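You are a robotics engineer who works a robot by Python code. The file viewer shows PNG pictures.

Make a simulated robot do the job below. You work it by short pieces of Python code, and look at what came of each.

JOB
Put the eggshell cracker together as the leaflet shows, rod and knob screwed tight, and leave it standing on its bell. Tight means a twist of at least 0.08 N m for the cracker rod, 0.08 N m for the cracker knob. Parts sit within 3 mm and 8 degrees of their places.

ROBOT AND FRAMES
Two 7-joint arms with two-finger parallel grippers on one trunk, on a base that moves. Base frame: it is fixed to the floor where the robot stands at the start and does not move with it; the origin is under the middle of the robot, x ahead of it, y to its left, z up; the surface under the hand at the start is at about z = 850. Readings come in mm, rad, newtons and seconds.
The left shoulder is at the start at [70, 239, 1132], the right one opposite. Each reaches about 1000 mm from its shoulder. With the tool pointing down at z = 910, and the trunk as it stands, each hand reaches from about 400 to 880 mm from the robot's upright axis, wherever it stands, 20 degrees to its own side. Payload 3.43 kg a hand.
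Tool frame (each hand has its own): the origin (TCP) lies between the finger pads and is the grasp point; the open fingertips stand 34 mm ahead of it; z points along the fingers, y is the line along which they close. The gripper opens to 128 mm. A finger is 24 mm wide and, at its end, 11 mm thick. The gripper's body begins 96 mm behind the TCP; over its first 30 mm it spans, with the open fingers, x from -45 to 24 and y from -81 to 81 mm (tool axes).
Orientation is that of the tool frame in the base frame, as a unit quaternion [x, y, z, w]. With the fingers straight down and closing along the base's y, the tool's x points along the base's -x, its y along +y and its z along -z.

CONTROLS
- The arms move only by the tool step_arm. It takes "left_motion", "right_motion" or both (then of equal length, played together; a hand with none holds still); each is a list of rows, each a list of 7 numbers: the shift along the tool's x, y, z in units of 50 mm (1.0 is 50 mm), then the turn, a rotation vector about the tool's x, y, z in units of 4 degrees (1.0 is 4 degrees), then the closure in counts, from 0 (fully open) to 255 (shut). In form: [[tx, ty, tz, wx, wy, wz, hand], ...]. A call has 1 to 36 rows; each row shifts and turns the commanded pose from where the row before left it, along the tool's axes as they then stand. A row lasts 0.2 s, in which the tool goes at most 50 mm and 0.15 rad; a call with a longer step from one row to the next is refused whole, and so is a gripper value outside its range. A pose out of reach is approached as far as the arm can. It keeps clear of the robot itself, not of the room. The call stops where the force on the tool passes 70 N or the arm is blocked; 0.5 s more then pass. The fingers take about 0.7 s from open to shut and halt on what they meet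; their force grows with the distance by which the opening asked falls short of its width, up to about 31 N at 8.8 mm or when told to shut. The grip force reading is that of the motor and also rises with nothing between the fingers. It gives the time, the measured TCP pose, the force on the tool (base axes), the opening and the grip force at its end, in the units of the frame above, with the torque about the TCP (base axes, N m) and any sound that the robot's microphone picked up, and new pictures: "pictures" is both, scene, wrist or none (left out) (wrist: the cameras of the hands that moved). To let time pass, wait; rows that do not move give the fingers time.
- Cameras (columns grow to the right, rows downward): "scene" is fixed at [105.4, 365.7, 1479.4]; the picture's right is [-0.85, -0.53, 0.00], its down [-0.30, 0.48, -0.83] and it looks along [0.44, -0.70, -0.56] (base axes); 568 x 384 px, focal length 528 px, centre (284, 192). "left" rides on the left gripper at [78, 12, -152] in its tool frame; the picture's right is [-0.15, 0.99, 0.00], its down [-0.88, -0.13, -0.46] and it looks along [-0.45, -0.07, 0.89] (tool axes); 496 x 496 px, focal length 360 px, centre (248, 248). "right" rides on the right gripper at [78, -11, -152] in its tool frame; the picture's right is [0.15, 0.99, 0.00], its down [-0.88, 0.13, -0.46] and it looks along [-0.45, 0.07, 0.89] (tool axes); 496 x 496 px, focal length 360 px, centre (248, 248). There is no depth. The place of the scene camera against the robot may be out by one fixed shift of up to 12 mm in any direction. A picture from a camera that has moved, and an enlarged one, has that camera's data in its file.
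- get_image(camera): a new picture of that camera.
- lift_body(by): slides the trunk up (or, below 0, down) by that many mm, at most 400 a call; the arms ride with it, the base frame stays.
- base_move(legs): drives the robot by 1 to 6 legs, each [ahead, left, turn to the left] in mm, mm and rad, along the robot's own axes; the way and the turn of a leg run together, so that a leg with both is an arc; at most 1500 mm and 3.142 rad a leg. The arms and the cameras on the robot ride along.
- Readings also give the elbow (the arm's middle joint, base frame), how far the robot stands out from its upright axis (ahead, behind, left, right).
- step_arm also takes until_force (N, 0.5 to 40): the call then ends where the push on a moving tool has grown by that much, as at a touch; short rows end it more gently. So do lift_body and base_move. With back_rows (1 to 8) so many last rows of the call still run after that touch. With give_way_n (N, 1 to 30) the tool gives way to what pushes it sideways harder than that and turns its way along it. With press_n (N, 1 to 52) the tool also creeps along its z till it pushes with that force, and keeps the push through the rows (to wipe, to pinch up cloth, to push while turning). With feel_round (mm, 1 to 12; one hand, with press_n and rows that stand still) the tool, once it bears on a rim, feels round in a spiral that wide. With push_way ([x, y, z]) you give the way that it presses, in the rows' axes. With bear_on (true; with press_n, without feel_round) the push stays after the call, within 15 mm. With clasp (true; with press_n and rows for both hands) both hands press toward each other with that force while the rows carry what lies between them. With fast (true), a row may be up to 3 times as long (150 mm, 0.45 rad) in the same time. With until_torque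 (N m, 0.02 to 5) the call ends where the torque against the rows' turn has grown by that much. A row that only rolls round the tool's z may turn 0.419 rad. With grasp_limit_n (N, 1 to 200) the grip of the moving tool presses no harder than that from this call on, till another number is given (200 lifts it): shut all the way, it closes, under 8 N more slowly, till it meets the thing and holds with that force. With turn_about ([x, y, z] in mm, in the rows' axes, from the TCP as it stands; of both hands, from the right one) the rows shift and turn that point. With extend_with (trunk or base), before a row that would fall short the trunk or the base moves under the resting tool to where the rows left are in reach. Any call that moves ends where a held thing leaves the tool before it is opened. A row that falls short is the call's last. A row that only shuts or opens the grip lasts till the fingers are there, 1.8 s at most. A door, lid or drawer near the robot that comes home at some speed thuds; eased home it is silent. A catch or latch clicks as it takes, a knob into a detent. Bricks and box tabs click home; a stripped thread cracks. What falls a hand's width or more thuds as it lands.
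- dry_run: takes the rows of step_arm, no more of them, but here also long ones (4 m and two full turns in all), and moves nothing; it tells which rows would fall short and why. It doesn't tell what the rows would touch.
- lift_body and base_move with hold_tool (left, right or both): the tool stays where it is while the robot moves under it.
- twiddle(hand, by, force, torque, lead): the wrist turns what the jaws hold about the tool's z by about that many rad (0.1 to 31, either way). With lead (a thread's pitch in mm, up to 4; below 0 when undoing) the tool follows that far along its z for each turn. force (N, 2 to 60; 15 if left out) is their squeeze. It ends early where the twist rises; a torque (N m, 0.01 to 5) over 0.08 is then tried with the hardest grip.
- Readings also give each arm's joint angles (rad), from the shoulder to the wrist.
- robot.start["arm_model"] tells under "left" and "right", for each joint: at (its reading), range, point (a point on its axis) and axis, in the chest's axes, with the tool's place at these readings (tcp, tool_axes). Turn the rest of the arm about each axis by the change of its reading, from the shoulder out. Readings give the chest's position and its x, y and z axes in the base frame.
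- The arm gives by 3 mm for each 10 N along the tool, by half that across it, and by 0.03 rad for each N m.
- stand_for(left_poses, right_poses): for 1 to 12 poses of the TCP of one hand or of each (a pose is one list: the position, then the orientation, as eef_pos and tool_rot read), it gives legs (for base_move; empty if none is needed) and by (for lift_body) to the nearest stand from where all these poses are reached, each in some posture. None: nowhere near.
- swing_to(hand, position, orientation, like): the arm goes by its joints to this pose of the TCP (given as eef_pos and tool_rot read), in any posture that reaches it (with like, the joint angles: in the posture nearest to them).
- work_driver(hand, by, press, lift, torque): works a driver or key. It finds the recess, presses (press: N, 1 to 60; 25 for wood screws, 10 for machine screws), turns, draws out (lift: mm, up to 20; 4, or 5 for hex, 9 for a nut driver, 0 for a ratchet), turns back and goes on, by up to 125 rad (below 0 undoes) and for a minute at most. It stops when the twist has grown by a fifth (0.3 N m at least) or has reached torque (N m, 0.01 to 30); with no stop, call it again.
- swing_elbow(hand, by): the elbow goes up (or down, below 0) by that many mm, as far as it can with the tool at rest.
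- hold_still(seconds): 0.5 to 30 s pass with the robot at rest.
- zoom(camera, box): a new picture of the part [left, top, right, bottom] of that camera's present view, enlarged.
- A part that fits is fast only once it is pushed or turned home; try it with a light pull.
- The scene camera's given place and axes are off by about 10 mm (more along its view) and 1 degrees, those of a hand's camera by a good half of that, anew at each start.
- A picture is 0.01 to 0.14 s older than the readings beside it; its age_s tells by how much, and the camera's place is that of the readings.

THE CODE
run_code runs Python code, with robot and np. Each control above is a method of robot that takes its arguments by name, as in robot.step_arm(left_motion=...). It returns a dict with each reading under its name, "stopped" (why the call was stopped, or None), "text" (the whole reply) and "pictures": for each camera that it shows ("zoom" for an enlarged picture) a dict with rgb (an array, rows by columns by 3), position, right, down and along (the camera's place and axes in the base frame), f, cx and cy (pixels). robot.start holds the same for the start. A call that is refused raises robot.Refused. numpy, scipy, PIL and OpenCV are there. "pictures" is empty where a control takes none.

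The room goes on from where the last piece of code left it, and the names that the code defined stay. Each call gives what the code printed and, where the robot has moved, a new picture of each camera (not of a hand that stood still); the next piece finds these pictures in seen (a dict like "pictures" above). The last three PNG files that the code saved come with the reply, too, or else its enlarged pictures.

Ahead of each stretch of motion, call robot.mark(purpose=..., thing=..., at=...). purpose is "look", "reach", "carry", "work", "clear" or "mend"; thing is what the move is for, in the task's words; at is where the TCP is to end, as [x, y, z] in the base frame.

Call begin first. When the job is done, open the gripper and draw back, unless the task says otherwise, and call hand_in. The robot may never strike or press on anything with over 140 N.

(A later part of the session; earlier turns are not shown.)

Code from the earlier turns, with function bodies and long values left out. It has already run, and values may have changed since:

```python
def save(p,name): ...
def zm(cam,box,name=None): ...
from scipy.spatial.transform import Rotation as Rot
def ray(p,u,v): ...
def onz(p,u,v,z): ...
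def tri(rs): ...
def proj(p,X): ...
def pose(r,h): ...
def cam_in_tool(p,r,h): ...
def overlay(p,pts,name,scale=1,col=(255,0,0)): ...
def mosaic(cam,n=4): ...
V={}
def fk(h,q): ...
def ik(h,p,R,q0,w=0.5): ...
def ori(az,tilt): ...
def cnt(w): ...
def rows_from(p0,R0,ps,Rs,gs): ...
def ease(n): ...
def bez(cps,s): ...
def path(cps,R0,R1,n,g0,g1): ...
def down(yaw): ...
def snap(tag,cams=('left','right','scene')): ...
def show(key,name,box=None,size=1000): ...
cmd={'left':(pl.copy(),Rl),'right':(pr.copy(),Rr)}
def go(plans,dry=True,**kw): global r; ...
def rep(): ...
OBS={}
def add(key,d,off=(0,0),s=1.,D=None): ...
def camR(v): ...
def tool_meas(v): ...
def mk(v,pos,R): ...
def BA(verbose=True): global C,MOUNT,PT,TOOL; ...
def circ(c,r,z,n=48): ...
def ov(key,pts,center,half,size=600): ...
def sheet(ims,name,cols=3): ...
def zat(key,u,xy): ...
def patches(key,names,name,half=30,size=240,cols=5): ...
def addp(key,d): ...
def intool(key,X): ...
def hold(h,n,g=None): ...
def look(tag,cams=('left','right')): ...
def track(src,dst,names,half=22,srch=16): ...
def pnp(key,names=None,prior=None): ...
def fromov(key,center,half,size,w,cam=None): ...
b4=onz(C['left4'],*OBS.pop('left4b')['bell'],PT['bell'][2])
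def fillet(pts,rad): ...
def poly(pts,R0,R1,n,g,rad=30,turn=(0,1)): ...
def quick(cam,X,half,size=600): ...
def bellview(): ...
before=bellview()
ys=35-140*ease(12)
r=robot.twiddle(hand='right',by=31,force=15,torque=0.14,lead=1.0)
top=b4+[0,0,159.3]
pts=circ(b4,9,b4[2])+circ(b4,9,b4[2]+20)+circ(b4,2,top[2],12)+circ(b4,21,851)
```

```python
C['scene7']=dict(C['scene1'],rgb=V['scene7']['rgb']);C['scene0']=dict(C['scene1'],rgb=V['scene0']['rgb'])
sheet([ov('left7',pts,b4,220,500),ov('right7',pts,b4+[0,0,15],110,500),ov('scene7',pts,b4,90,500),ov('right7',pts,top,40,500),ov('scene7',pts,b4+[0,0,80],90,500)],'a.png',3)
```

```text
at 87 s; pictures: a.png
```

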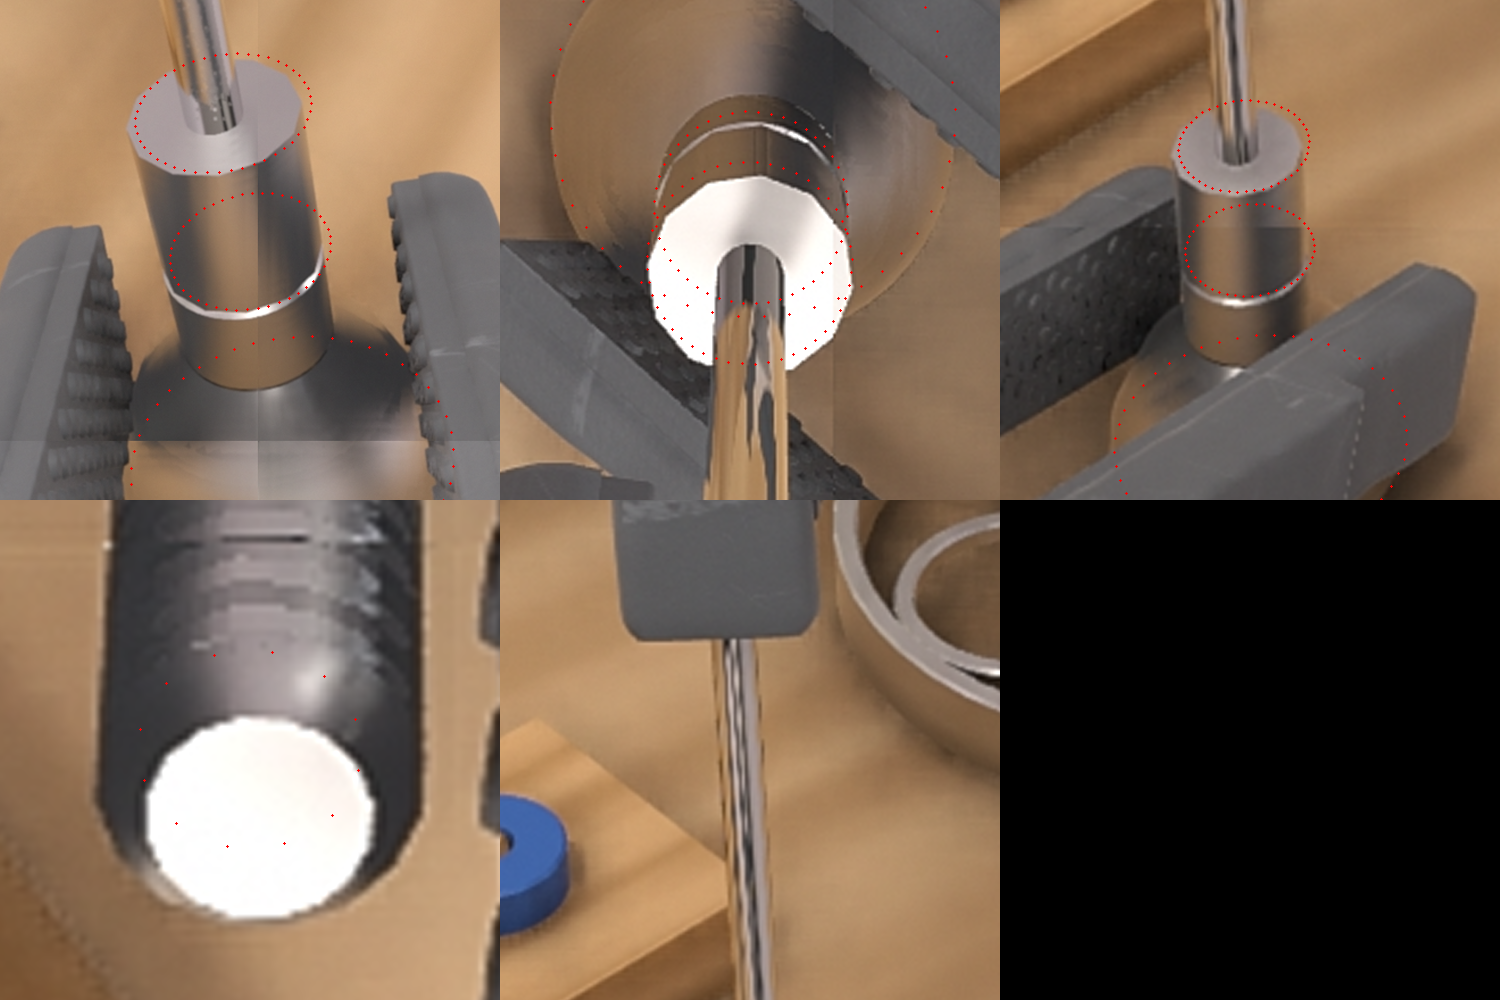

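```python
ct=tri([ray(C['left7'],*fromov('left7',b4,220,500,(215,116))),ray(C['right7'],*fromov('right7',b4+[0,0,15],110,500,(250,277))),ray(C['scene7'],*fromov('scene7',b4,90,500,(237,150)))]);print(ct)
ct=ct[0];rt=onz(C['right7'],*fromov('right7',top,40,500,(260,317)),ct[2]+139.4);print(rt)
cmd['right']=TOOL['right7'];p0,R0=cmd['right']
def lean(yaw,t): return down(yaw)*Rot.from_euler('y',t,degrees=True)
G=np.array([0,0,28.5]);g0=p0+R0.apply(G);g1=ct-[0,0,5.5];R1=lean(18,17)
n=12;s=ease(n);rv=(R0.inv()*R1).as_rotvec()
Rs=[R0*Rot.from_rotvec(rv*np.sin(min(x/0.72,1)*np.pi/2)) for x in s];ps=[g0+(g1-g0)*x-R.apply(G) for x,R in zip(s,Rs)]
print([R.inv().apply(rt-p).round() for p,R in zip(ps,Rs)])
robot.mark(purpose='reach',thing='cracker rod (its collar)',at=ps[-1].tolist())
pl0=cmd['left'][0]
go({'right':(ps,Rs,[cnt(25)]*n),'left':([pl0-[0,0,1.5*x] for x in s],[cmd['left'][1]]*n,[255]*n)})
sheet(bellview()+[quick('right',ct,50)],'a.png',3)
```

```text
(array([475.12, -91.56, 909.22]), [0.2210571980284841, 0.10553384120398804, 0.2722220345381336])
[ 475.3   -91.27 1048.62]
[array([  2.,   0., -15.]), array([  3.,   0., -19.]), array([  6.,   1., -26.]), array([ 10.,   1., -36.]), array([ 17.,   1., -48.]), array([ 25.,   0., -61.]), array([ 31.,   0., -75.]), array([ 35.,   0., -87.]), array([ 38.,   0., -97.]), array([  40.,    0., -104.]), array([  41.,    0., -108.]), array([  42.,    0., -110.])]
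left [473.9 -73.1 883.7] err [0.28 0.89 4.79] [-0.44 -0.1  -0.03] F [0.8, -2.2, 6.9] T [-0.19, -0.06, 0.0] w 34.2 g 25.7 q [1.056, 0.117, -1.412, 1.854, -2.299, 0.656, 0.271] el [448.2, 475.4, 926.9]
right [483.1 -90.3 931.3] err [ 0.06 -1.31  0.32] [-0.17 -0.01  0.3 ] F [-0.4, 0.0, -0.2] T [-0.02, 0.02, 0.01] w 25.2 g 0.0 q [-0.876, 2.445, 0.642, 1.984, 2.105, -1.258, 0.532] el [343.7, -281.0, 1329.3]
['clock: 89.4', "left joints allow a turn about the tool's z of: [4.189, -2.443]", "right joints allow a turn about the tool's z of: [2.443, -3.665]", 'trunk travel left (down, up): [-612.0, 328.0]', 'chest position: [5.2, 219.8, 1130.9]', 'stops so far: 1']
at 89 s; pictures: scene, right, a.png
```

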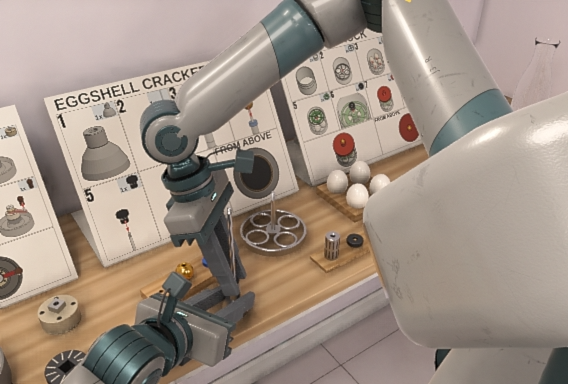

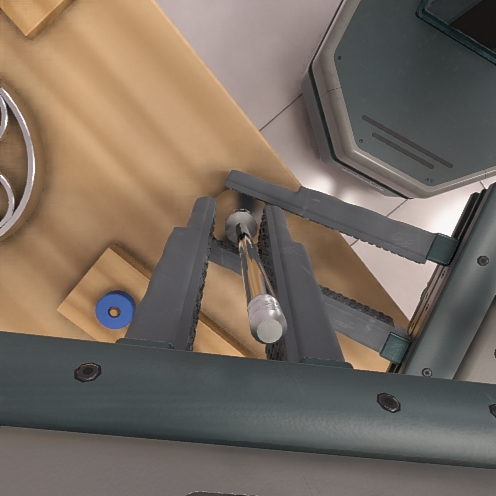

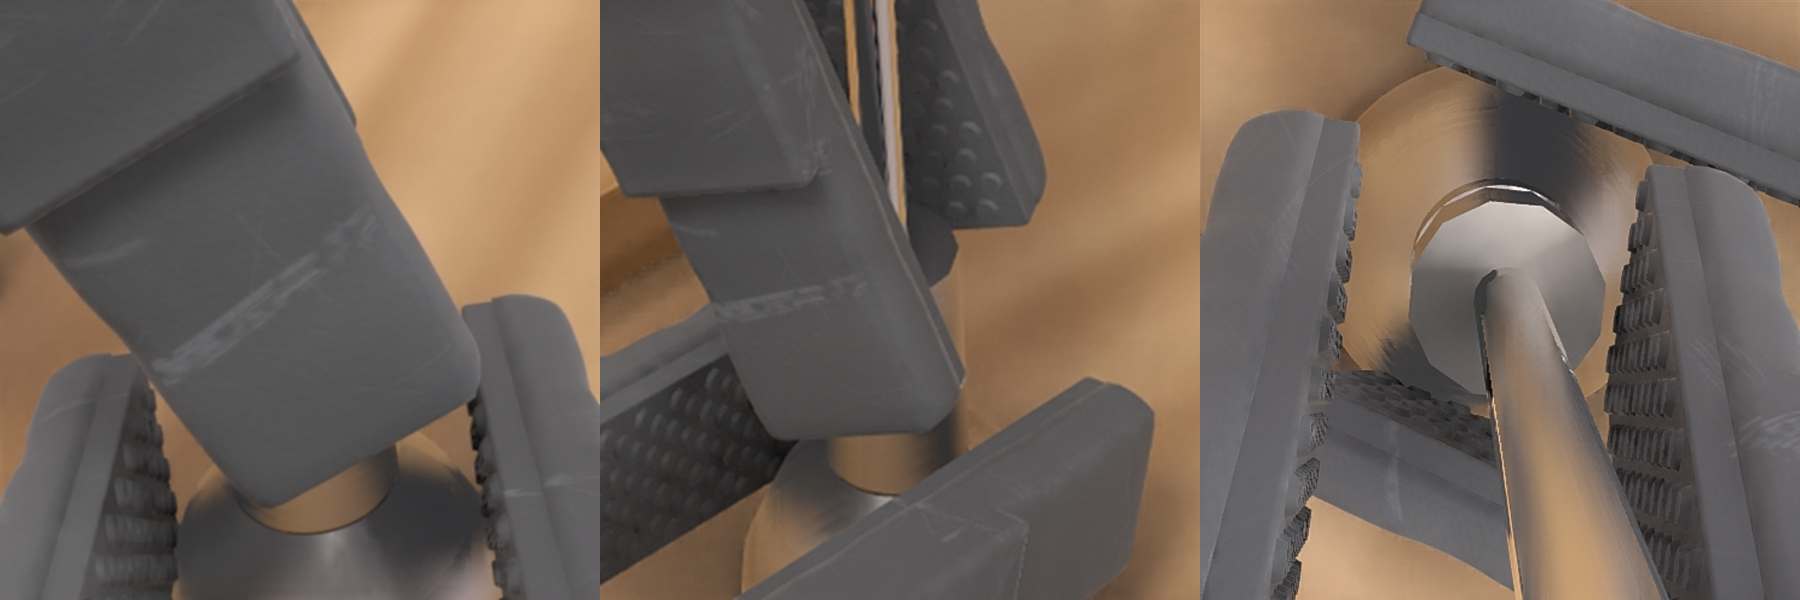

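```python
look('8',('right',))
patches('right8',['peg','A','B'],'b.png')
pts=circ(ct,9,ct[2])+circ(rt,2,rt[2],16)
sheet([ov('right8',pts,ct,150,600),ov('right8',pts,rt,150,600)],'a.png',2)
print(intool('right8',ct),intool('right8',rt))
```

```text
right [  77.74  -12.05 -152.16]
[ 1.58  1.68 23.42] [  42.04    1.58 -109.98]
at 89 s; pictures: b.png, a.png
```

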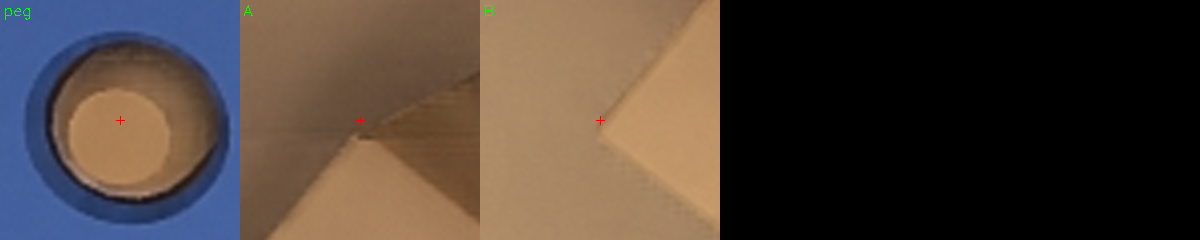

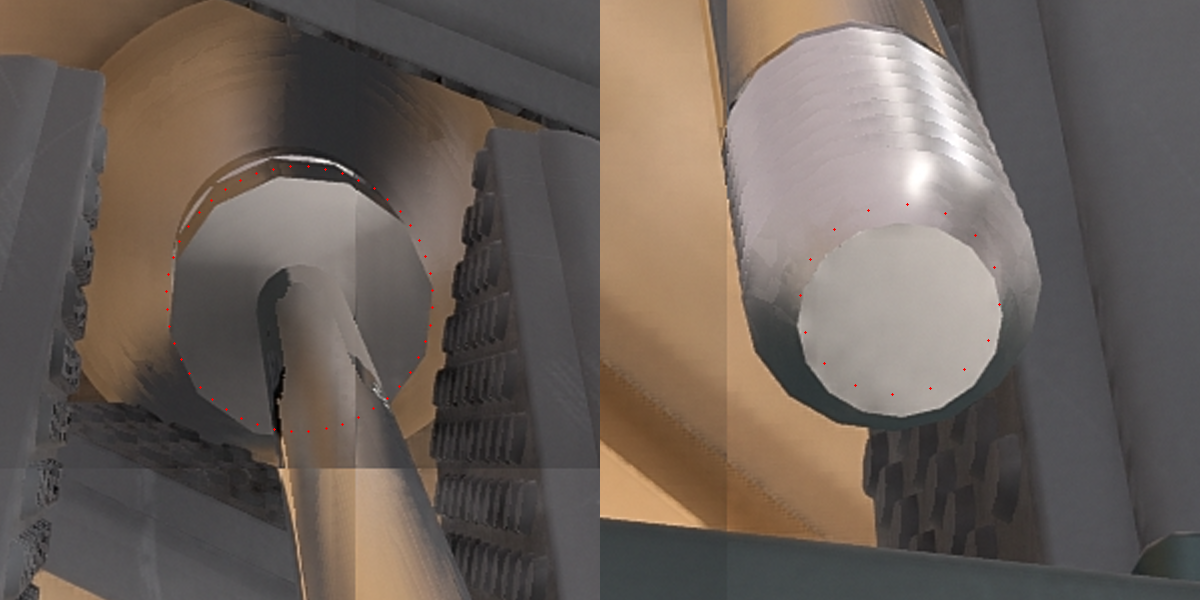

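```python
addp('right8',dict(peg=(119,136),A=(358,134),B=(598,134)));pnp('right8')
cmd['right']=(TOOL['right8'][0],cmd['right'][1]);p0,R0=cmd['right']
p1=p0+R0.apply([0,1.9,0])
robot.mark(purpose='work',thing='cracker rod',at=p1.tolist())
go({'right':([p1]*4,[R0]*4,[cnt(25),255,255,255])},dry=False)
def about(c,angs,g=255):
    p,R=cmd['right'];Q=[Rot.from_euler('z',-a,degrees=True) for a in angs]
    return [c+q.apply(p-c) for q in Q],[q*R for q in Q],[g]*len(Q)
before=[quick('right',ct,40)]
if r['right_gripper_width']>12 and np.linalg.norm(r['right_wrist_force'])<8:
    go({'right':about(ct,np.arange(1,25)*0.8)},dry=False,until_torque=0.14)
sheet(before+[quick('right',ct,40)]+bellview()[:1],'a.png',3)
```

```text
right8 [483.1  -90.68 930.98] [-0.45 -0.19 -0.18  0.01  0.31 -0.32] res 0.33628994053761596
left [473.8 -72.9 883.7] err [0.18 1.09 4.79] [-0.44 -0.1  -0.03] F [0.8, -1.6, 7.2] T [-0.18, -0.07, 0.0] w 34.2 g 25.5 q [1.054, 0.119, -1.412, 1.855, -2.3, 0.656, 0.271] el [448.2, 475.4, 926.9]
right [481.7 -90.7 931. ] err [-0.82 -1.83  0.02] [-0.17 -0.01  0.3 ] F [2.0, -0.9, -0.4] T [-0.01, -0.04, 0.01] w 17.1 g 30.8 q [-0.874, 2.447, 0.642, 1.991, 2.105, -1.253, 0.539] el [344.9, -279.9, 1330.7]
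['clock: 90.5', "right joints allow a turn about the tool's z of: [2.443, -3.665]", 'trunk travel left (down, up): [-612.0, 328.0]', 'chest position: [5.6, 219.5, 1131.3]', 'stops so far: 1']
left [473.6 -72.6 883.4] err [-0.02  1.39  4.49] [-0.37 -0.03 -0.07] F [-0.3, 0.4, 1.8] T [-0.08, -0.02, 0.04] w 34.0 g 24.9 q [1.058, 0.12, -1.412, 1.854, -2.292, 0.653, 0.267] el [450.2, 479.5, 926.5]
right [482. -90. 930.] err [-0.99  1.46 -0.98] [-0.22  0.25  2.04] F [-0.7, 0.4, -0.7] T [-0.08, -0.02, -0.08] w 17.1 g 31.1 q [-0.855, 2.424, 0.599, 1.963, 2.183, -1.211, 0.744] el [335.5, -288.5, 1329.9]
['clock: 98.5', "right joints allow a turn about the tool's z of: [2.269, -3.84]", 'trunk travel left (down, up): [-612.0, 328.0]', 'chest position: [5.5, 219.4, 1131.2]', 'stops so far: 1', 'stopped in row 23 (right hand): the torque grew by the amount asked; the commanded pose is now the measured one']
at 99 s; pictures: scene, right, a.png
```

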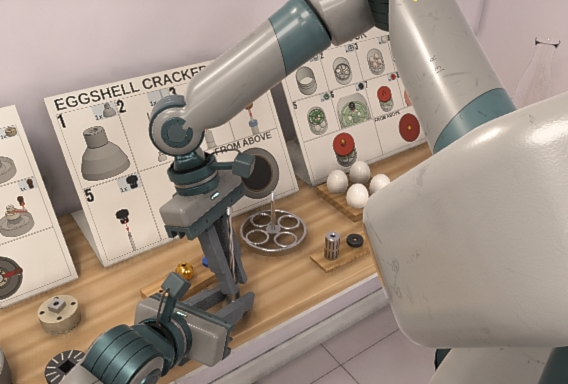

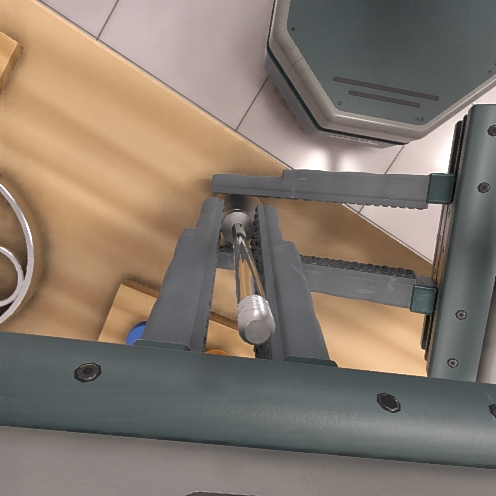

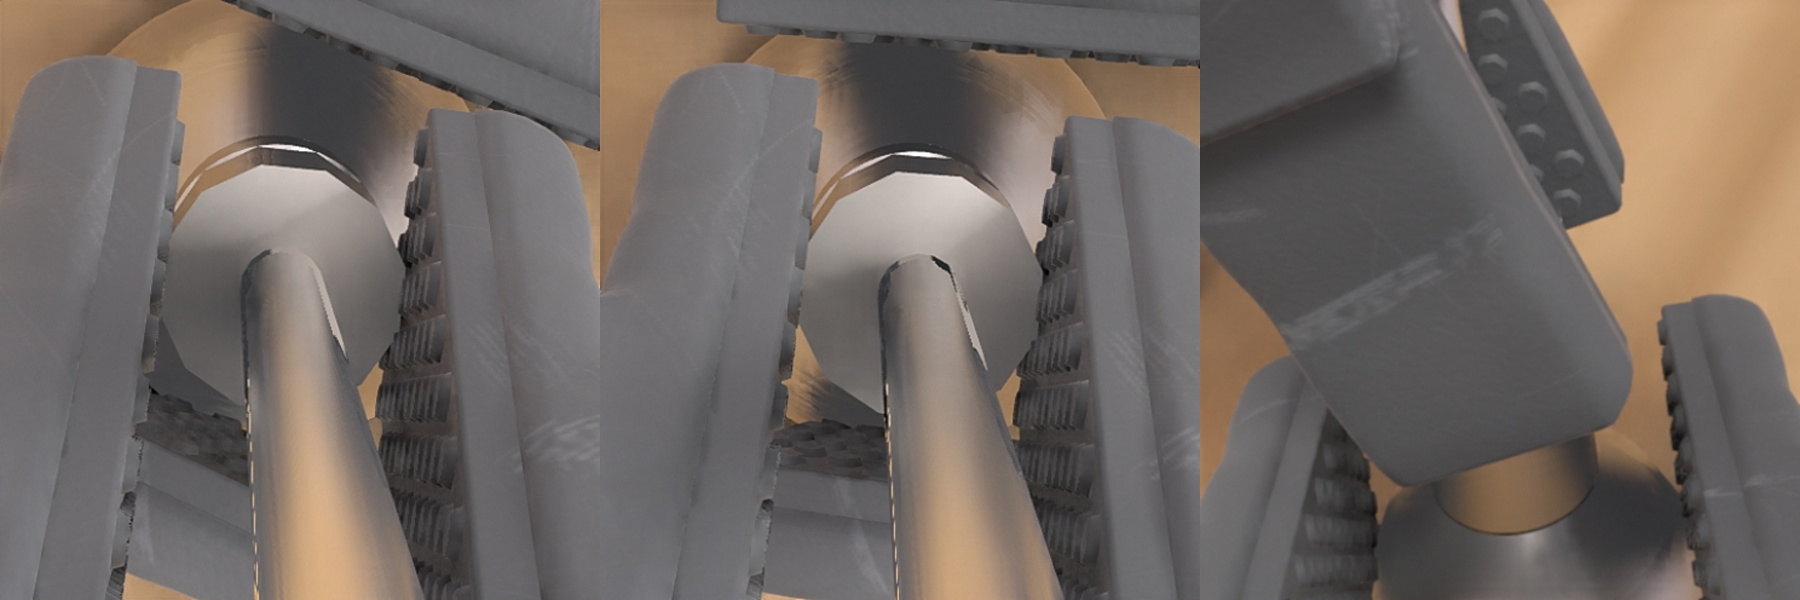

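```python
for h in ('left','right'): cmd[h]=pose(r,h)
angs=[1,2,3,4,5,5,5,5];pl0=cmd['left'][0]
go({'right':about(ct,angs),'left':([pl0-[0,0,0.5*a] for a in angs],[cmd['left'][1]]*8,[255]*8)},dry=False)
print(r['text'])
sheet([quick('right',ct,40)]+bellview(),'a.png',3)
```

```text
left [473.5 -72.5 883.4] err [-0.1  0.1  2.5] [-0.48  0.1  -0.56] F [1.2, 1.0, 8.0] T [-0.1, -0.02, -0.13] w 34.0 g 25.6 q [1.058, 0.12, -1.415, 1.848, -2.283, 0.642, 0.257] el [450.2, 479.5, 926.5]
right [482.  -90.4 930. ] err [-0.11  0.21  0.  ] [-0.12 -0.1   0.38] F [-1.2, 0.7, 0.0] T [0.06, 0.09, 0.16] w 17.1 g 30.8 q [-0.848, 2.419, 0.586, 1.96, 2.199, -1.196, 0.801] el [336.4, -290.5, 1331.6]
['clock: 100.2', "left joints allow a turn about the tool's z of: [4.189, -2.443]", "right joints allow a turn about the tool's z of: [2.269, -3.84]", 'trunk travel left (down, up): [-612.0, 328.0]', 'chest position: [5.3, 219.9, 1131.3]', 'stops so far: 1']
clock: 100.2
left_eef_pos: [473.5, -72.5, 883.4]
left_tool_rot: [0.616, -0.567, 0.399, 0.373]
left_wrist_force: [1.2, 1.0, 8.0]
left_mean force: [2.15, 0.81, 6.96]
left_ft_torque: [-0.1, -0.02, -0.13]
left_gripper_width: 34.0
left_grasp_force: 25.6
left_joint angles: [1.058, 0.12, -1.415, 1.848, -2.283, 0.642, 0.257]
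left_elbow: [450.2, 479.5, 926.5]
right_eef_pos: [482.0, -90.4, 930.0]
right_tool_rot: [0.033, 0.988, 0.002, -0.149]
right_wrist_force: [-1.2, 0.7, 0.0]
right_mean force: [-1.0, -0.16, 0.08]
right_ft_torque: [0.06, 0.09, 0.16]
right_gripper_width: 17.1
right_grasp_force: 30.8
right_joint angles: [-0.848, 2.419, 0.586, 1.96, 2.199, -1.196, 0.801]
right_elbow: [336.4, -290.5, 1331.6]
left joints allow a turn about the tool's z of: [4.189, -2.443]
right joints allow a turn about the tool's z of: [2.269, -3.84]
trunk travel left (down, up): [-612.0, 328.0]
robot x, y, heading: [-1.0, 220.8, -0.012]
stands out: [618.0, 299.0, 325.0, 598.0]
chest position: [5.3, 219.9, 1131.3]
chest axes: [[1.0, -0.0087, -0.0036], [0.0087, 1.0, 0.0011], [0.0036, -0.0011, 1.0]]
stops so far: 1
at 100 s; pictures: scene, right, a.png
```

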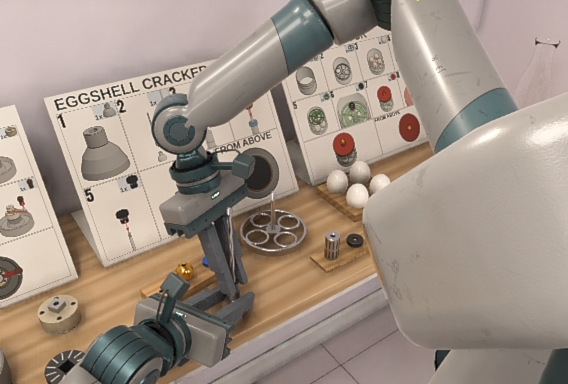

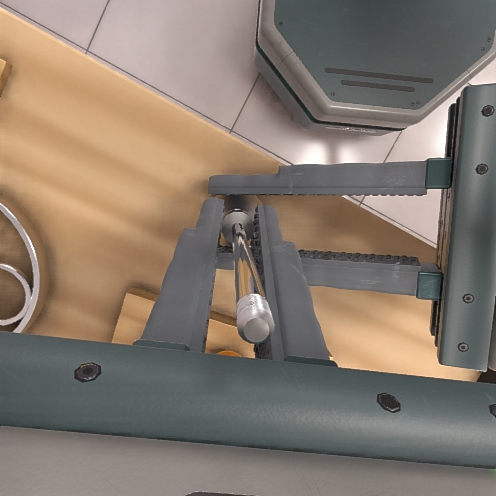

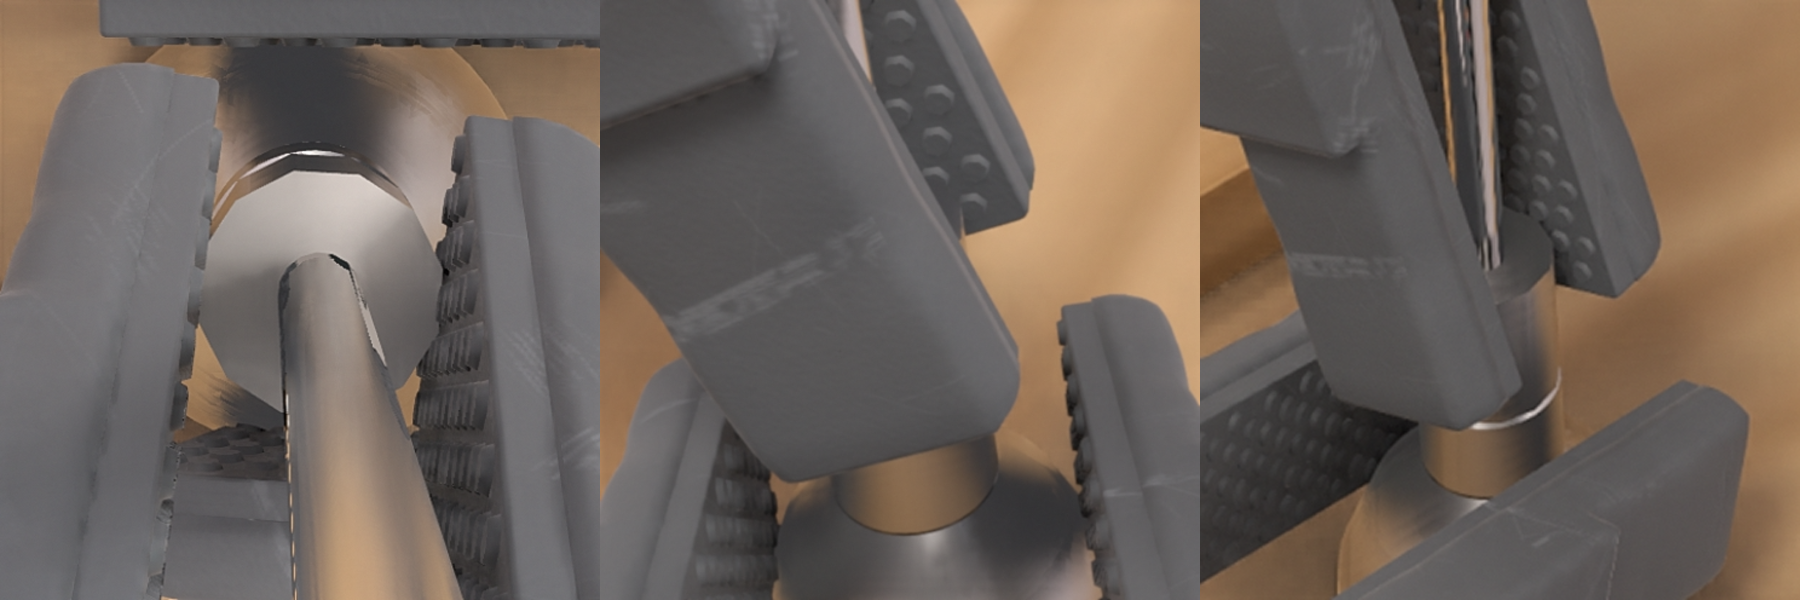

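```python
TIP=np.array([0,0,34.])
def tippath(pts,R1,n,g,rad=30,turn=(0,1),pre=0):
    p0,R0=cmd['right'];ps,Rs,gs=poly([p0+R0.apply(TIP)]+list(pts),R0,R1,n,g,rad,turn)
    return [p0]*pre+[p-R.apply(TIP) for p,R in zip(ps,Rs)],[R0]*pre+Rs,[g]*pre+gs
pg=PT['peg']
pl_=tippath([[481,-91,915],[522,-95,916],[pg[0],pg[1],906],[pg[0],pg[1],886]],down(28),15,cnt(31),rad=25,turn=(0.3,0.92),pre=2)
print([R.inv().apply(rt-p).round() for p,R in zip(*pl_[:2])])
robot.mark(purpose='reach',thing='blue ring of the cracker',at=pl_[0][-1].tolist())
go({'right':pl_})
look('9',('right',))
patches('right9',['peg','A','B','ball','C','LF2','LF3','LF1'],'b.png',half=45)
sheet([ov('right9',circ(pg,11.5,877),pg,150,600)]+bellview(),'a.png',3)
print(intool('right9',pg))
```

```text
[array([  42.,   -2., -111.]), array([  42.,   -2., -111.]), array([  42.,   -2., -109.]), array([  43.,   -1., -105.]), array([  44.,   -1., -100.]), array([ 48.,  -1., -94.]), array([ 58.,  -1., -88.]), array([ 68.,   1., -85.]), array([ 75.,  12., -86.]), array([ 78.,  28., -89.]), array([ 75.,  46., -95.]), array([  70.,   63., -101.]), array([  63.,   76., -108.]), array([  56.,   82., -117.]), array([  55.,   83., -123.]), array([  55.,   83., -126.]), array([  55.,   83., -129.])]
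left [473.4 -72.5 883.4] err [-0.2  0.1  2.5] [-0.36  0.03 -0.22] F [1.1, 0.4, 8.0] T [-0.08, -0.01, -0.01] w 34.0 g 25.4 q [1.056, 0.12, -1.412, 1.852, -2.29, 0.646, 0.262] el [449.8, 477.9, 924.8]
right [ 563.1 -139.4  922.3] err [ 0.55 -0.74  2.3 ] [-0.06 -0.25  0.24] F [0.1, -0.3, -0.8] T [0.0, 0.04, 0.03] w 30.9 g 0.1 q [-0.88, 2.309, 0.637, 1.897, 1.906, -1.089, 0.269] el [316.5, -326.1, 1303.9]
['clock: 104.3', "right joints allow a turn about the tool's z of: [2.967, -3.316]", 'trunk travel left (down, up): [-612.0, 328.0]', 'chest position: [5.3, 219.7, 1131.3]', 'stops so far: 1']
right [  77.36   -8.9  -150.74]
[ 0.53 -0.27 42.79]
at 104 s; pictures: scene, right, b.png, a.png
```

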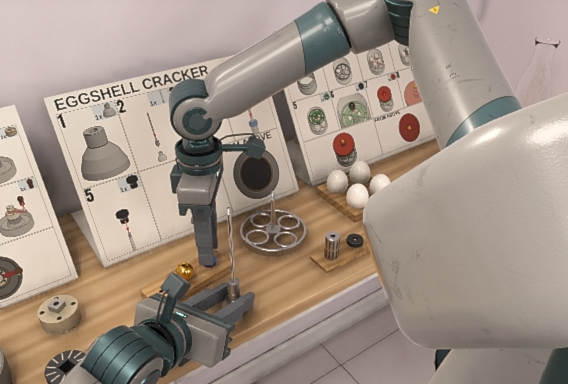

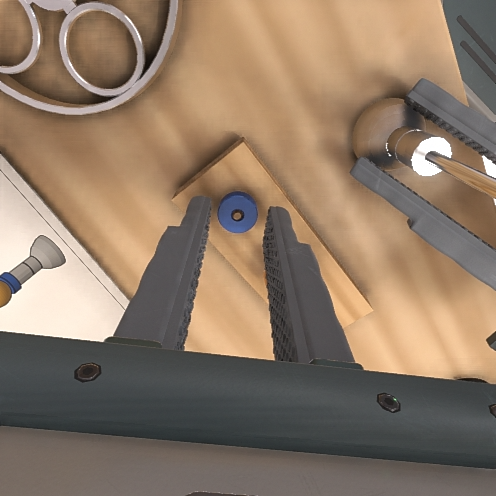

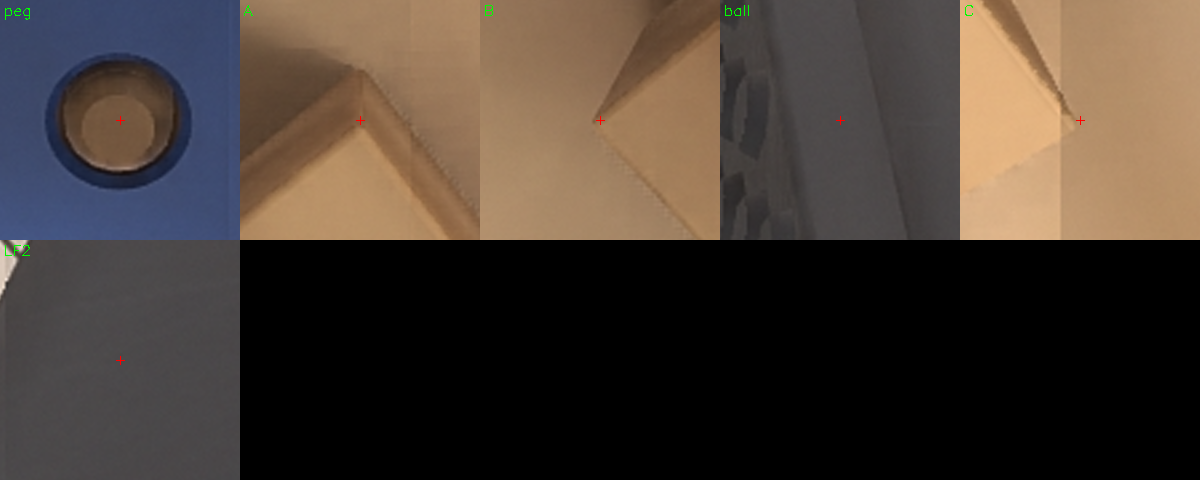

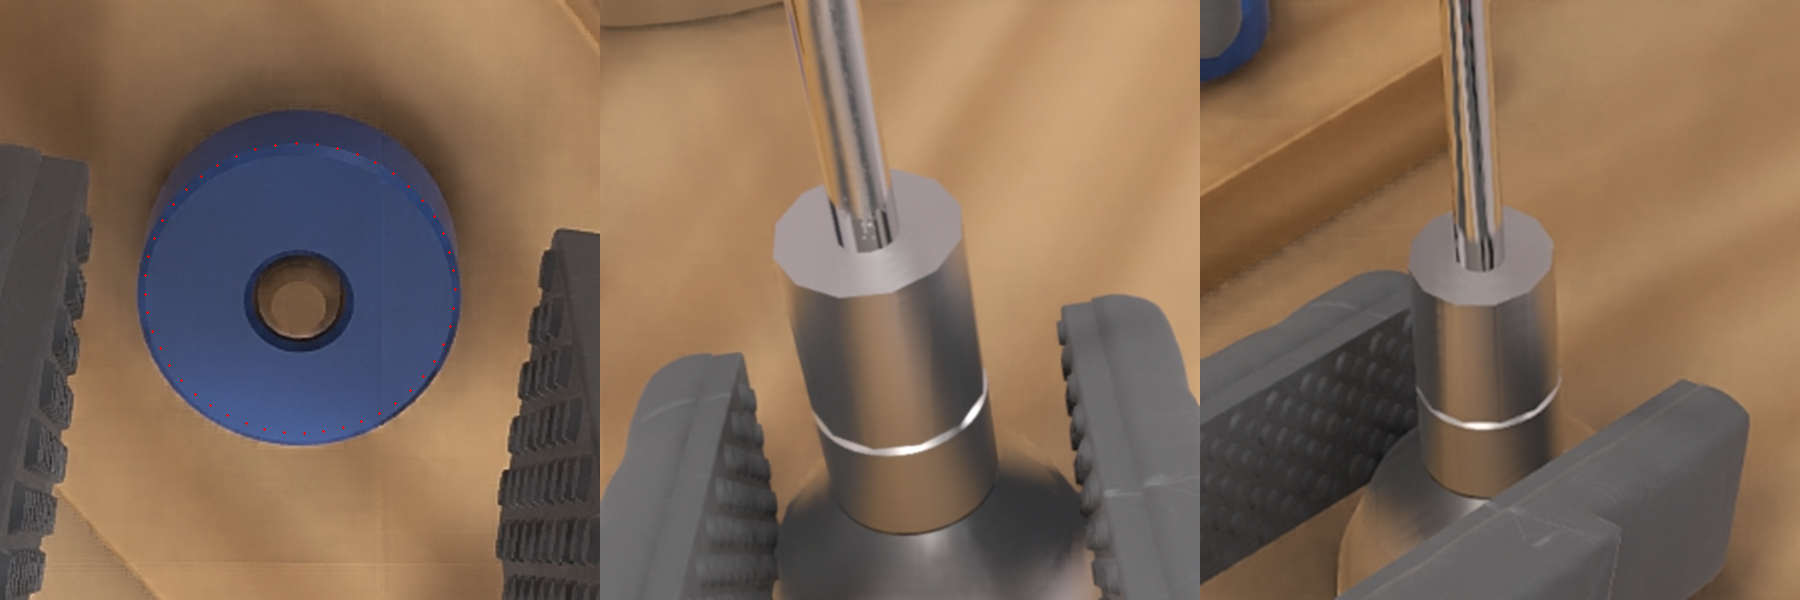

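```python
addp('right9',dict(peg=(117,130),A=(360,127),B=(594,124),C=(1076,126)));pnp('right9')
look('9',('left','scene'));track('left7','left9',['A','ball']);pnp('left9',prior=TOOL['left7'])
sheet([ov('left9',circ(ct,9,ct[2]),ct,110,400),ov('right9',circ(ct,9,ct[2]),ct,110,400),ov('scene9',circ(ct,9,ct[2]),ct,40,400),ov('scene9',circ(rt,2,rt[2],12),rt,20,400)],'c.png',4)
cmd['right']=TOOL['right9'];R1=down(28)
tg=np.array([pg[0],pg[1],904.3])
ps,Rs,gs=path([cmd['right'][0],tg],cmd['right'][1],R1,4,None,cnt(31))
robot.mark(purpose='reach',thing='blue ring of the cracker',at=tg.tolist())
go({'right':(ps+[tg]*4,Rs+[R1]*4,gs+[cnt(31)]+[255]*3)},dry=False)
if 19<r['right_gripper_width']<26:
    pl_=tippath([[pg[0],pg[1],940],[530,-121,1072],[rt[0],rt[1],1070],[rt[0],rt[1],1059]],down(28),16,255,rad=35)
    robot.mark(purpose='carry',thing='blue ring of the cracker',at=pl_[0][-1].tolist())
    go({'right':pl_})
    look('10',('right','scene'))
    patches('right10',['peg','A','B','ball','C','LF2','LF3','LF1'],'b.png')
    t,R=TOOL['right10'];rc=t+R.apply([0,0,27.3])
    sheet([ov('right10',circ(rc,12,rc[2])+circ(rc,4.1,rc[2],20)+circ(ct,9,ct[2]),rc-[0,0,20],170,700),ov('scene10',circ(rt,2,rt[2],12),rt,90,700)],'a.png',2)
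```

```text
right9 [ 562.41 -138.2   921.15] [-0.34 -0.06 -0.26  0.3   0.02  0.84] res 0.9837446544057116
left [  79.55   10.63 -152.22]
A 0.98 [-0.44 -3.31]; ball 1.0 [-3.44 -4.69]; 
left9 [473.81 -73.57 883.68] [-0.02  0.29  0.35 -1.36  0.47  0.5 ] res 1.4597615683015874
left [473.4 -72.5 883.4] err [-0.2  0.1  2.5] [-0.36  0.03 -0.22] F [0.1, -0.1, 6.2] T [-0.12, 0.02, 0.01] w 34.0 g 25.3 q [1.056, 0.12, -1.412, 1.852, -2.29, 0.646, 0.262] el [449.8, 477.9, 924.8]
right [ 564.1 -139.1  904.3] err [ 1.55 -0.44  0.  ] [ 0.03 -0.11 -0.34] F [-0.7, 0.7, -0.8] T [0.02, -0.03, -0.01] w 22.9 g 31.1 q [-0.909, 2.316, 0.627, 1.895, 1.887, -1.059, 0.286] el [323.7, -321.5, 1296.9]
['clock: 106.3', "right joints allow a turn about the tool's z of: [2.793, -3.316]", 'trunk travel left (down, up): [-612.0, 328.0]', 'chest position: [5.3, 219.7, 1131.3]', 'stops so far: 1']
left [473.4 -72.5 883.4] err [-0.2  0.1  2.5] [-0.36  0.03 -0.22] F [1.6, 1.7, 6.7] T [-0.12, 0.03, -0.04] w 34.0 g 26.0 q [1.056, 0.12, -1.412, 1.852, -2.288, 0.646, 0.262] el [448.9, 480.0, 924.3]
right [ 476.9  -92.6 1091.6] err [ 1.6  -1.33 -1.4 ] [ 0.    0.   -0.34] F [-1.0, 0.3, 0.9] T [0.01, -0.02, 0.02] w 22.9 g 31.1 q [-0.513, 2.297, 0.738, 2.063, 2.159, -1.361, 0.379] el [236.3, -327.4, 1384.0]
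['clock: 110.1', "right joints allow a turn about the tool's z of: [2.793, -3.491]", 'trunk travel left (down, up): [-612.0, 328.0]', 'chest position: [4.8, 219.4, 1130.4]', 'stops so far: 1']
right [  77.84   -9.79 -151.3 ]
at 110 s; pictures: scene, right, c.png, b.png, a.png
```

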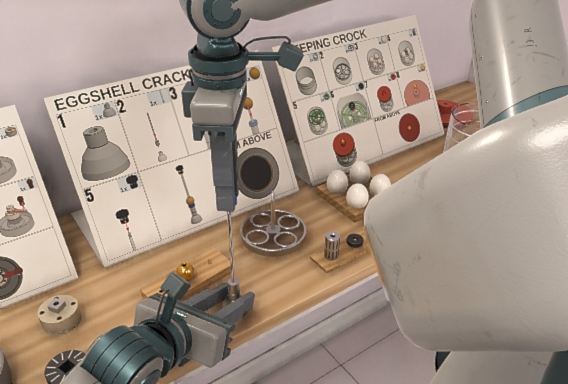

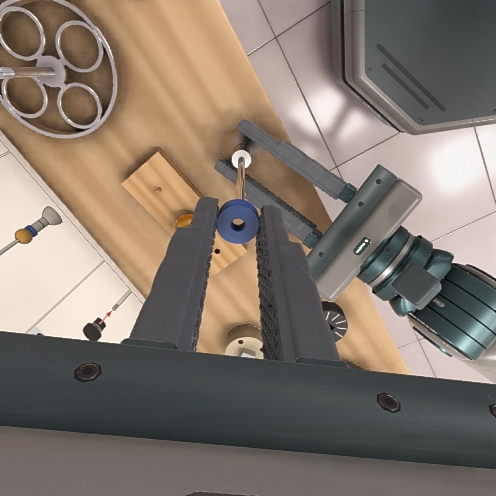

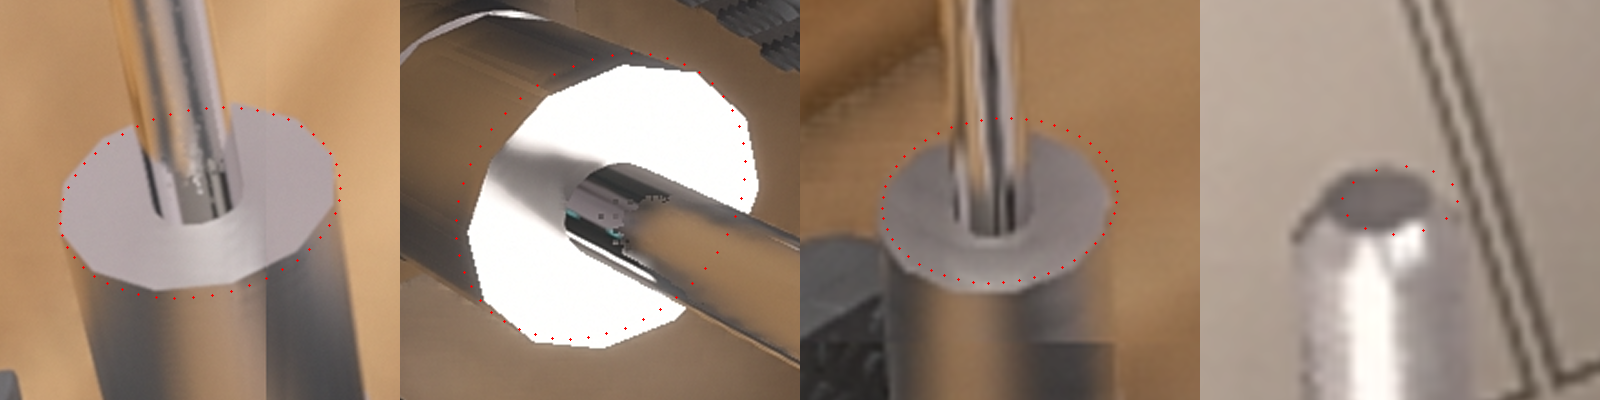

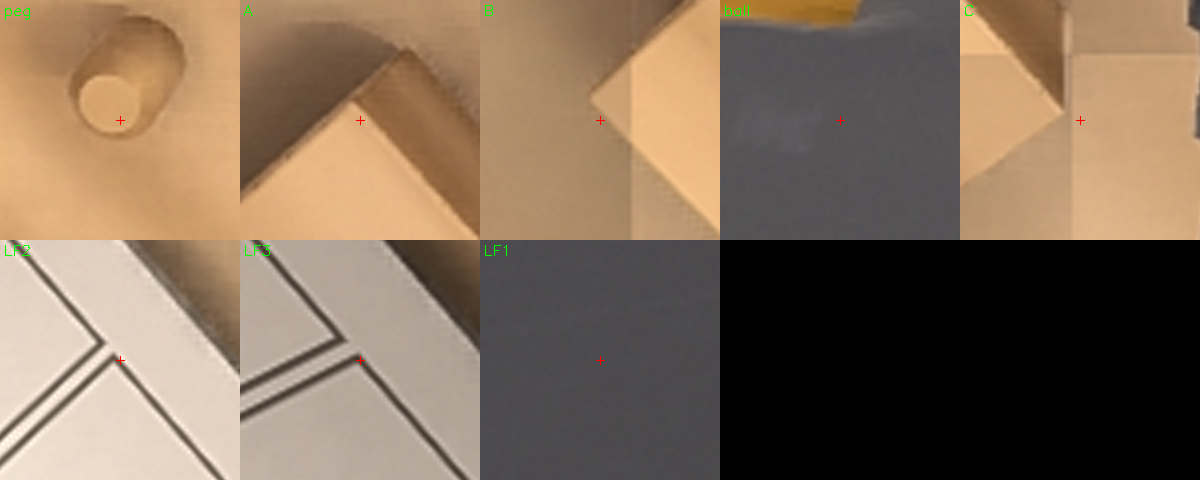

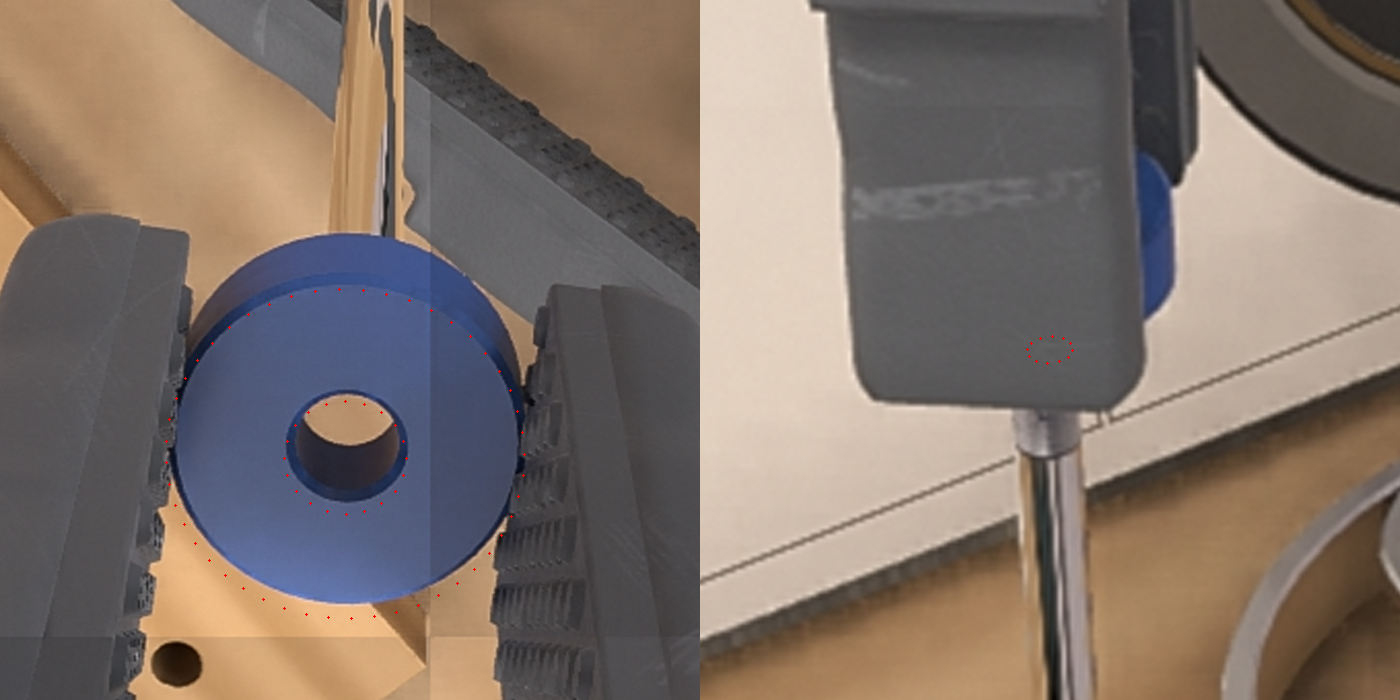

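```python
u_ring=fromov('right10',rc-[0,0,20],170,700,(347,446));u_rod=fromov('right10',rc-[0,0,20],170,700,(365,228))
addp('right10',dict(peg=(109,104),A=(353,101),B=(590,100),C=(1063,112),LF2=(109,349),LF3=(351,348)));pnp('right10')
ct2=tri([ray(C['left9'],*fromov('left9',ct,110,400,(199,197))),ray(C['right9'],*fromov('right9',ct,110,400,(213,207))),ray(C['scene9'],*fromov('scene9',ct,40,400,(194,211)))]);print(ct2)
rt2=onz(C['scene9'],*fromov('scene9',rt,20,400,(178,200)),rt[2]);print('rod top by scene',rt2,'scene bias at rack',onz(C['scene1'],*OBS['scene1']['rod'],PT['rod'][2])-PT['rod'])
t,R=TOOL['right10'];ringc=onz(C['right10'],*u_ring,t[2]-27.3);print('ring',ringc,intool('right10',ringc))
for X in (rt,rt2,np.r_[ct2[0][:2],rt[2]]): print(intool('right10',X))
print('rod line',intool('right10',zat('right10',u_rod,rt2)[0]),intool('right10',onz(C['right10'],*u_rod,zat('right10',u_rod,rt2)[0][2])))
t,R=TOOL['right10']
fp=[t+R.apply([x,y,z]) for x in (-12,12) for y in (-12.5,12.5) for z in np.arange(10,34.1,3)]
sheet([ov('scene10',fp+circ(ringc,12,ringc[2])+circ(ringc,12,ringc[2]-8),rt,90,700),ov('right10',circ(ct2[0],9,ct2[0][2]),ct2[0],60,700)],'a.png',2)
```

```text
right10 [ 476.97  -91.09 1091.45] [ 0.17  0.77  0.37  0.67 -0.3   1.11] res 1.468507234285994
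(array([474.94, -90.69, 909.57]), [0.49929039027343436, 0.04673711886564908, 0.5104159770137413])
rod top by scene [ 475.94  -90.87 1048.62] scene bias at rack [-0.75  0.64  0.  ]
ring [ 476.19  -91.53 1064.15] [ 0.92 -0.03 27.3 ]
[ 1.6   0.6  42.82]
[ 0.84  0.66 42.83]
[ 1.65  1.28 42.82]
rod line [ 0.88  0.69 72.38] [ 0.88  0.73 72.38]
at 110 s; pictures: a.png
```

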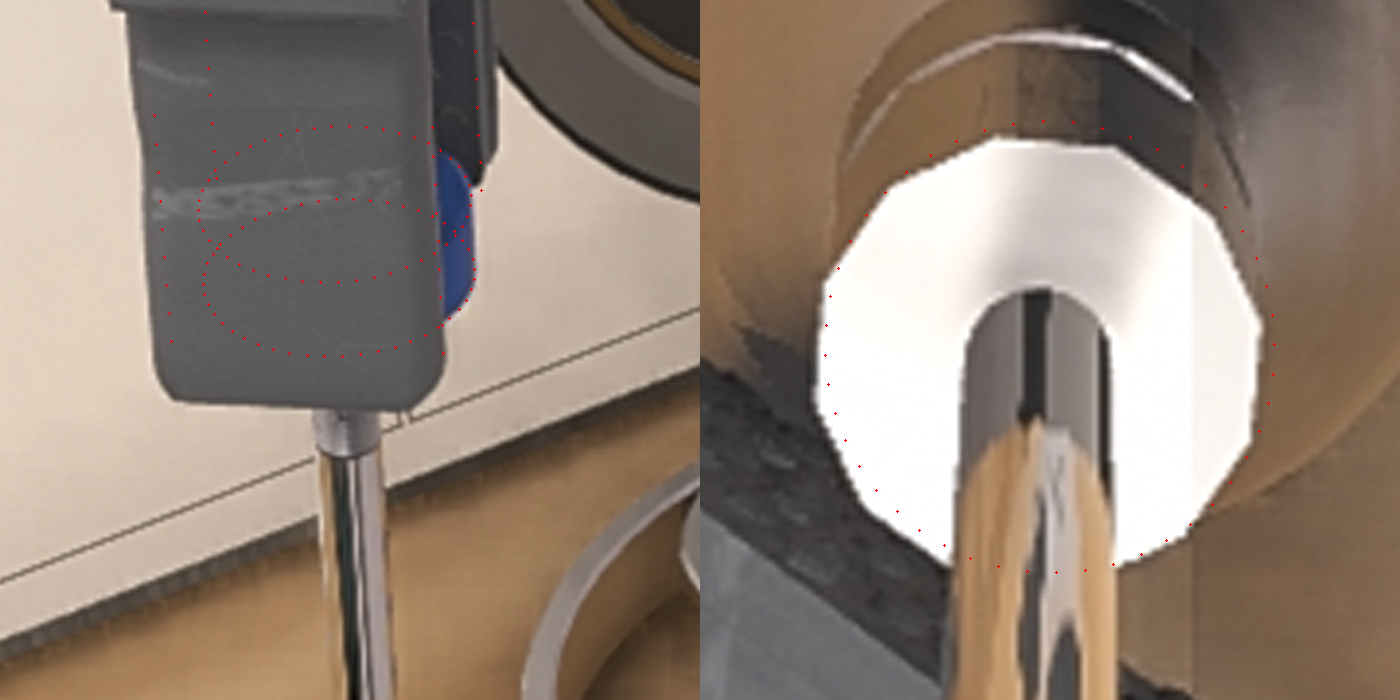

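```python
cmd['right']=(TOOL['right10'][0],down(28));p0,R0=cmd['right']
p1=p0+R0.apply([0,0.7,0])
robot.mark(purpose='carry',thing='blue ring of the cracker',at=[476,-91,956])
zs=[2,5,8,11,15,20]
go({'right':([p1-[0,0,z] for z in zs],[R0]*6,[255]*6)},dry=False,until_force=5)
ims=[quick('right',rt,35)]
if r['stopped'] is None:
    p2=np.r_[p1[:2]+[-0.5,-0.4],956.5]
    go({'right':path([cmd['right'][0],p2],R0,R0,10,None,255)},dry=False)
    ims+=[quick('right',ct+[0,0,20],50)]+bellview()
sheet(ims,'a.png',2)
```

```text
left [473.4 -72.6 883.4] err [-0.2  0.   2.5] [-0.36 -0.1  -0.14] F [1.4, 0.7, 7.3] T [-0.07, 0.1, 0.0] w 34.1 g 25.3 q [1.056, 0.12, -1.412, 1.85, -2.29, 0.646, 0.262] el [448.9, 480.0, 924.3]
right [ 477.1  -91.9 1074.5] err [ 0.46 -1.42  3.05] [ 0.    0.   -0.34] F [-1.3, 1.1, 0.8] T [0.08, 0.08, -0.02] w 22.9 g 31.3 q [-0.534, 2.293, 0.723, 2.087, 2.129, -1.325, 0.393] el [242.3, -324.0, 1375.4]
['clock: 112.3', "right joints allow a turn about the tool's z of: [2.793, -3.491]", 'trunk travel left (down, up): [-612.0, 328.0]', 'chest position: [4.7, 219.5, 1130.4]', 'stops so far: 1']
left [473.1 -72.7 883.9] err [-0.5 -0.1  3. ] [-0.57 -0.34 -0.18] F [1.4, -1.9, 9.3] T [-0.18, -0.15, 0.02] w 33.7 g 29.8 q [1.051, 0.12, -1.412, 1.854, -2.299, 0.644, 0.262] el [447.1, 480.2, 924.3]
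right [476.3 -90.7 958.9] err [0.16 0.18 2.4 ] [ 0.03 -0.11 -0.34] F [0.7, 0.5, 0.3] T [0.06, 0.0, -0.04] w 22.9 g 31.3 q [-0.719, 2.288, 0.632, 2.196, 1.894, -1.105, 0.518] el [280.2, -332.1, 1337.8]
['clock: 114.9', "right joints allow a turn about the tool's z of: [2.618, -3.491]", 'trunk travel left (down, up): [-612.0, 328.0]', 'chest position: [4.2, 219.5, 1132.2]', 'stops so far: 1']
at 115 s; pictures: scene, right, a.png
```

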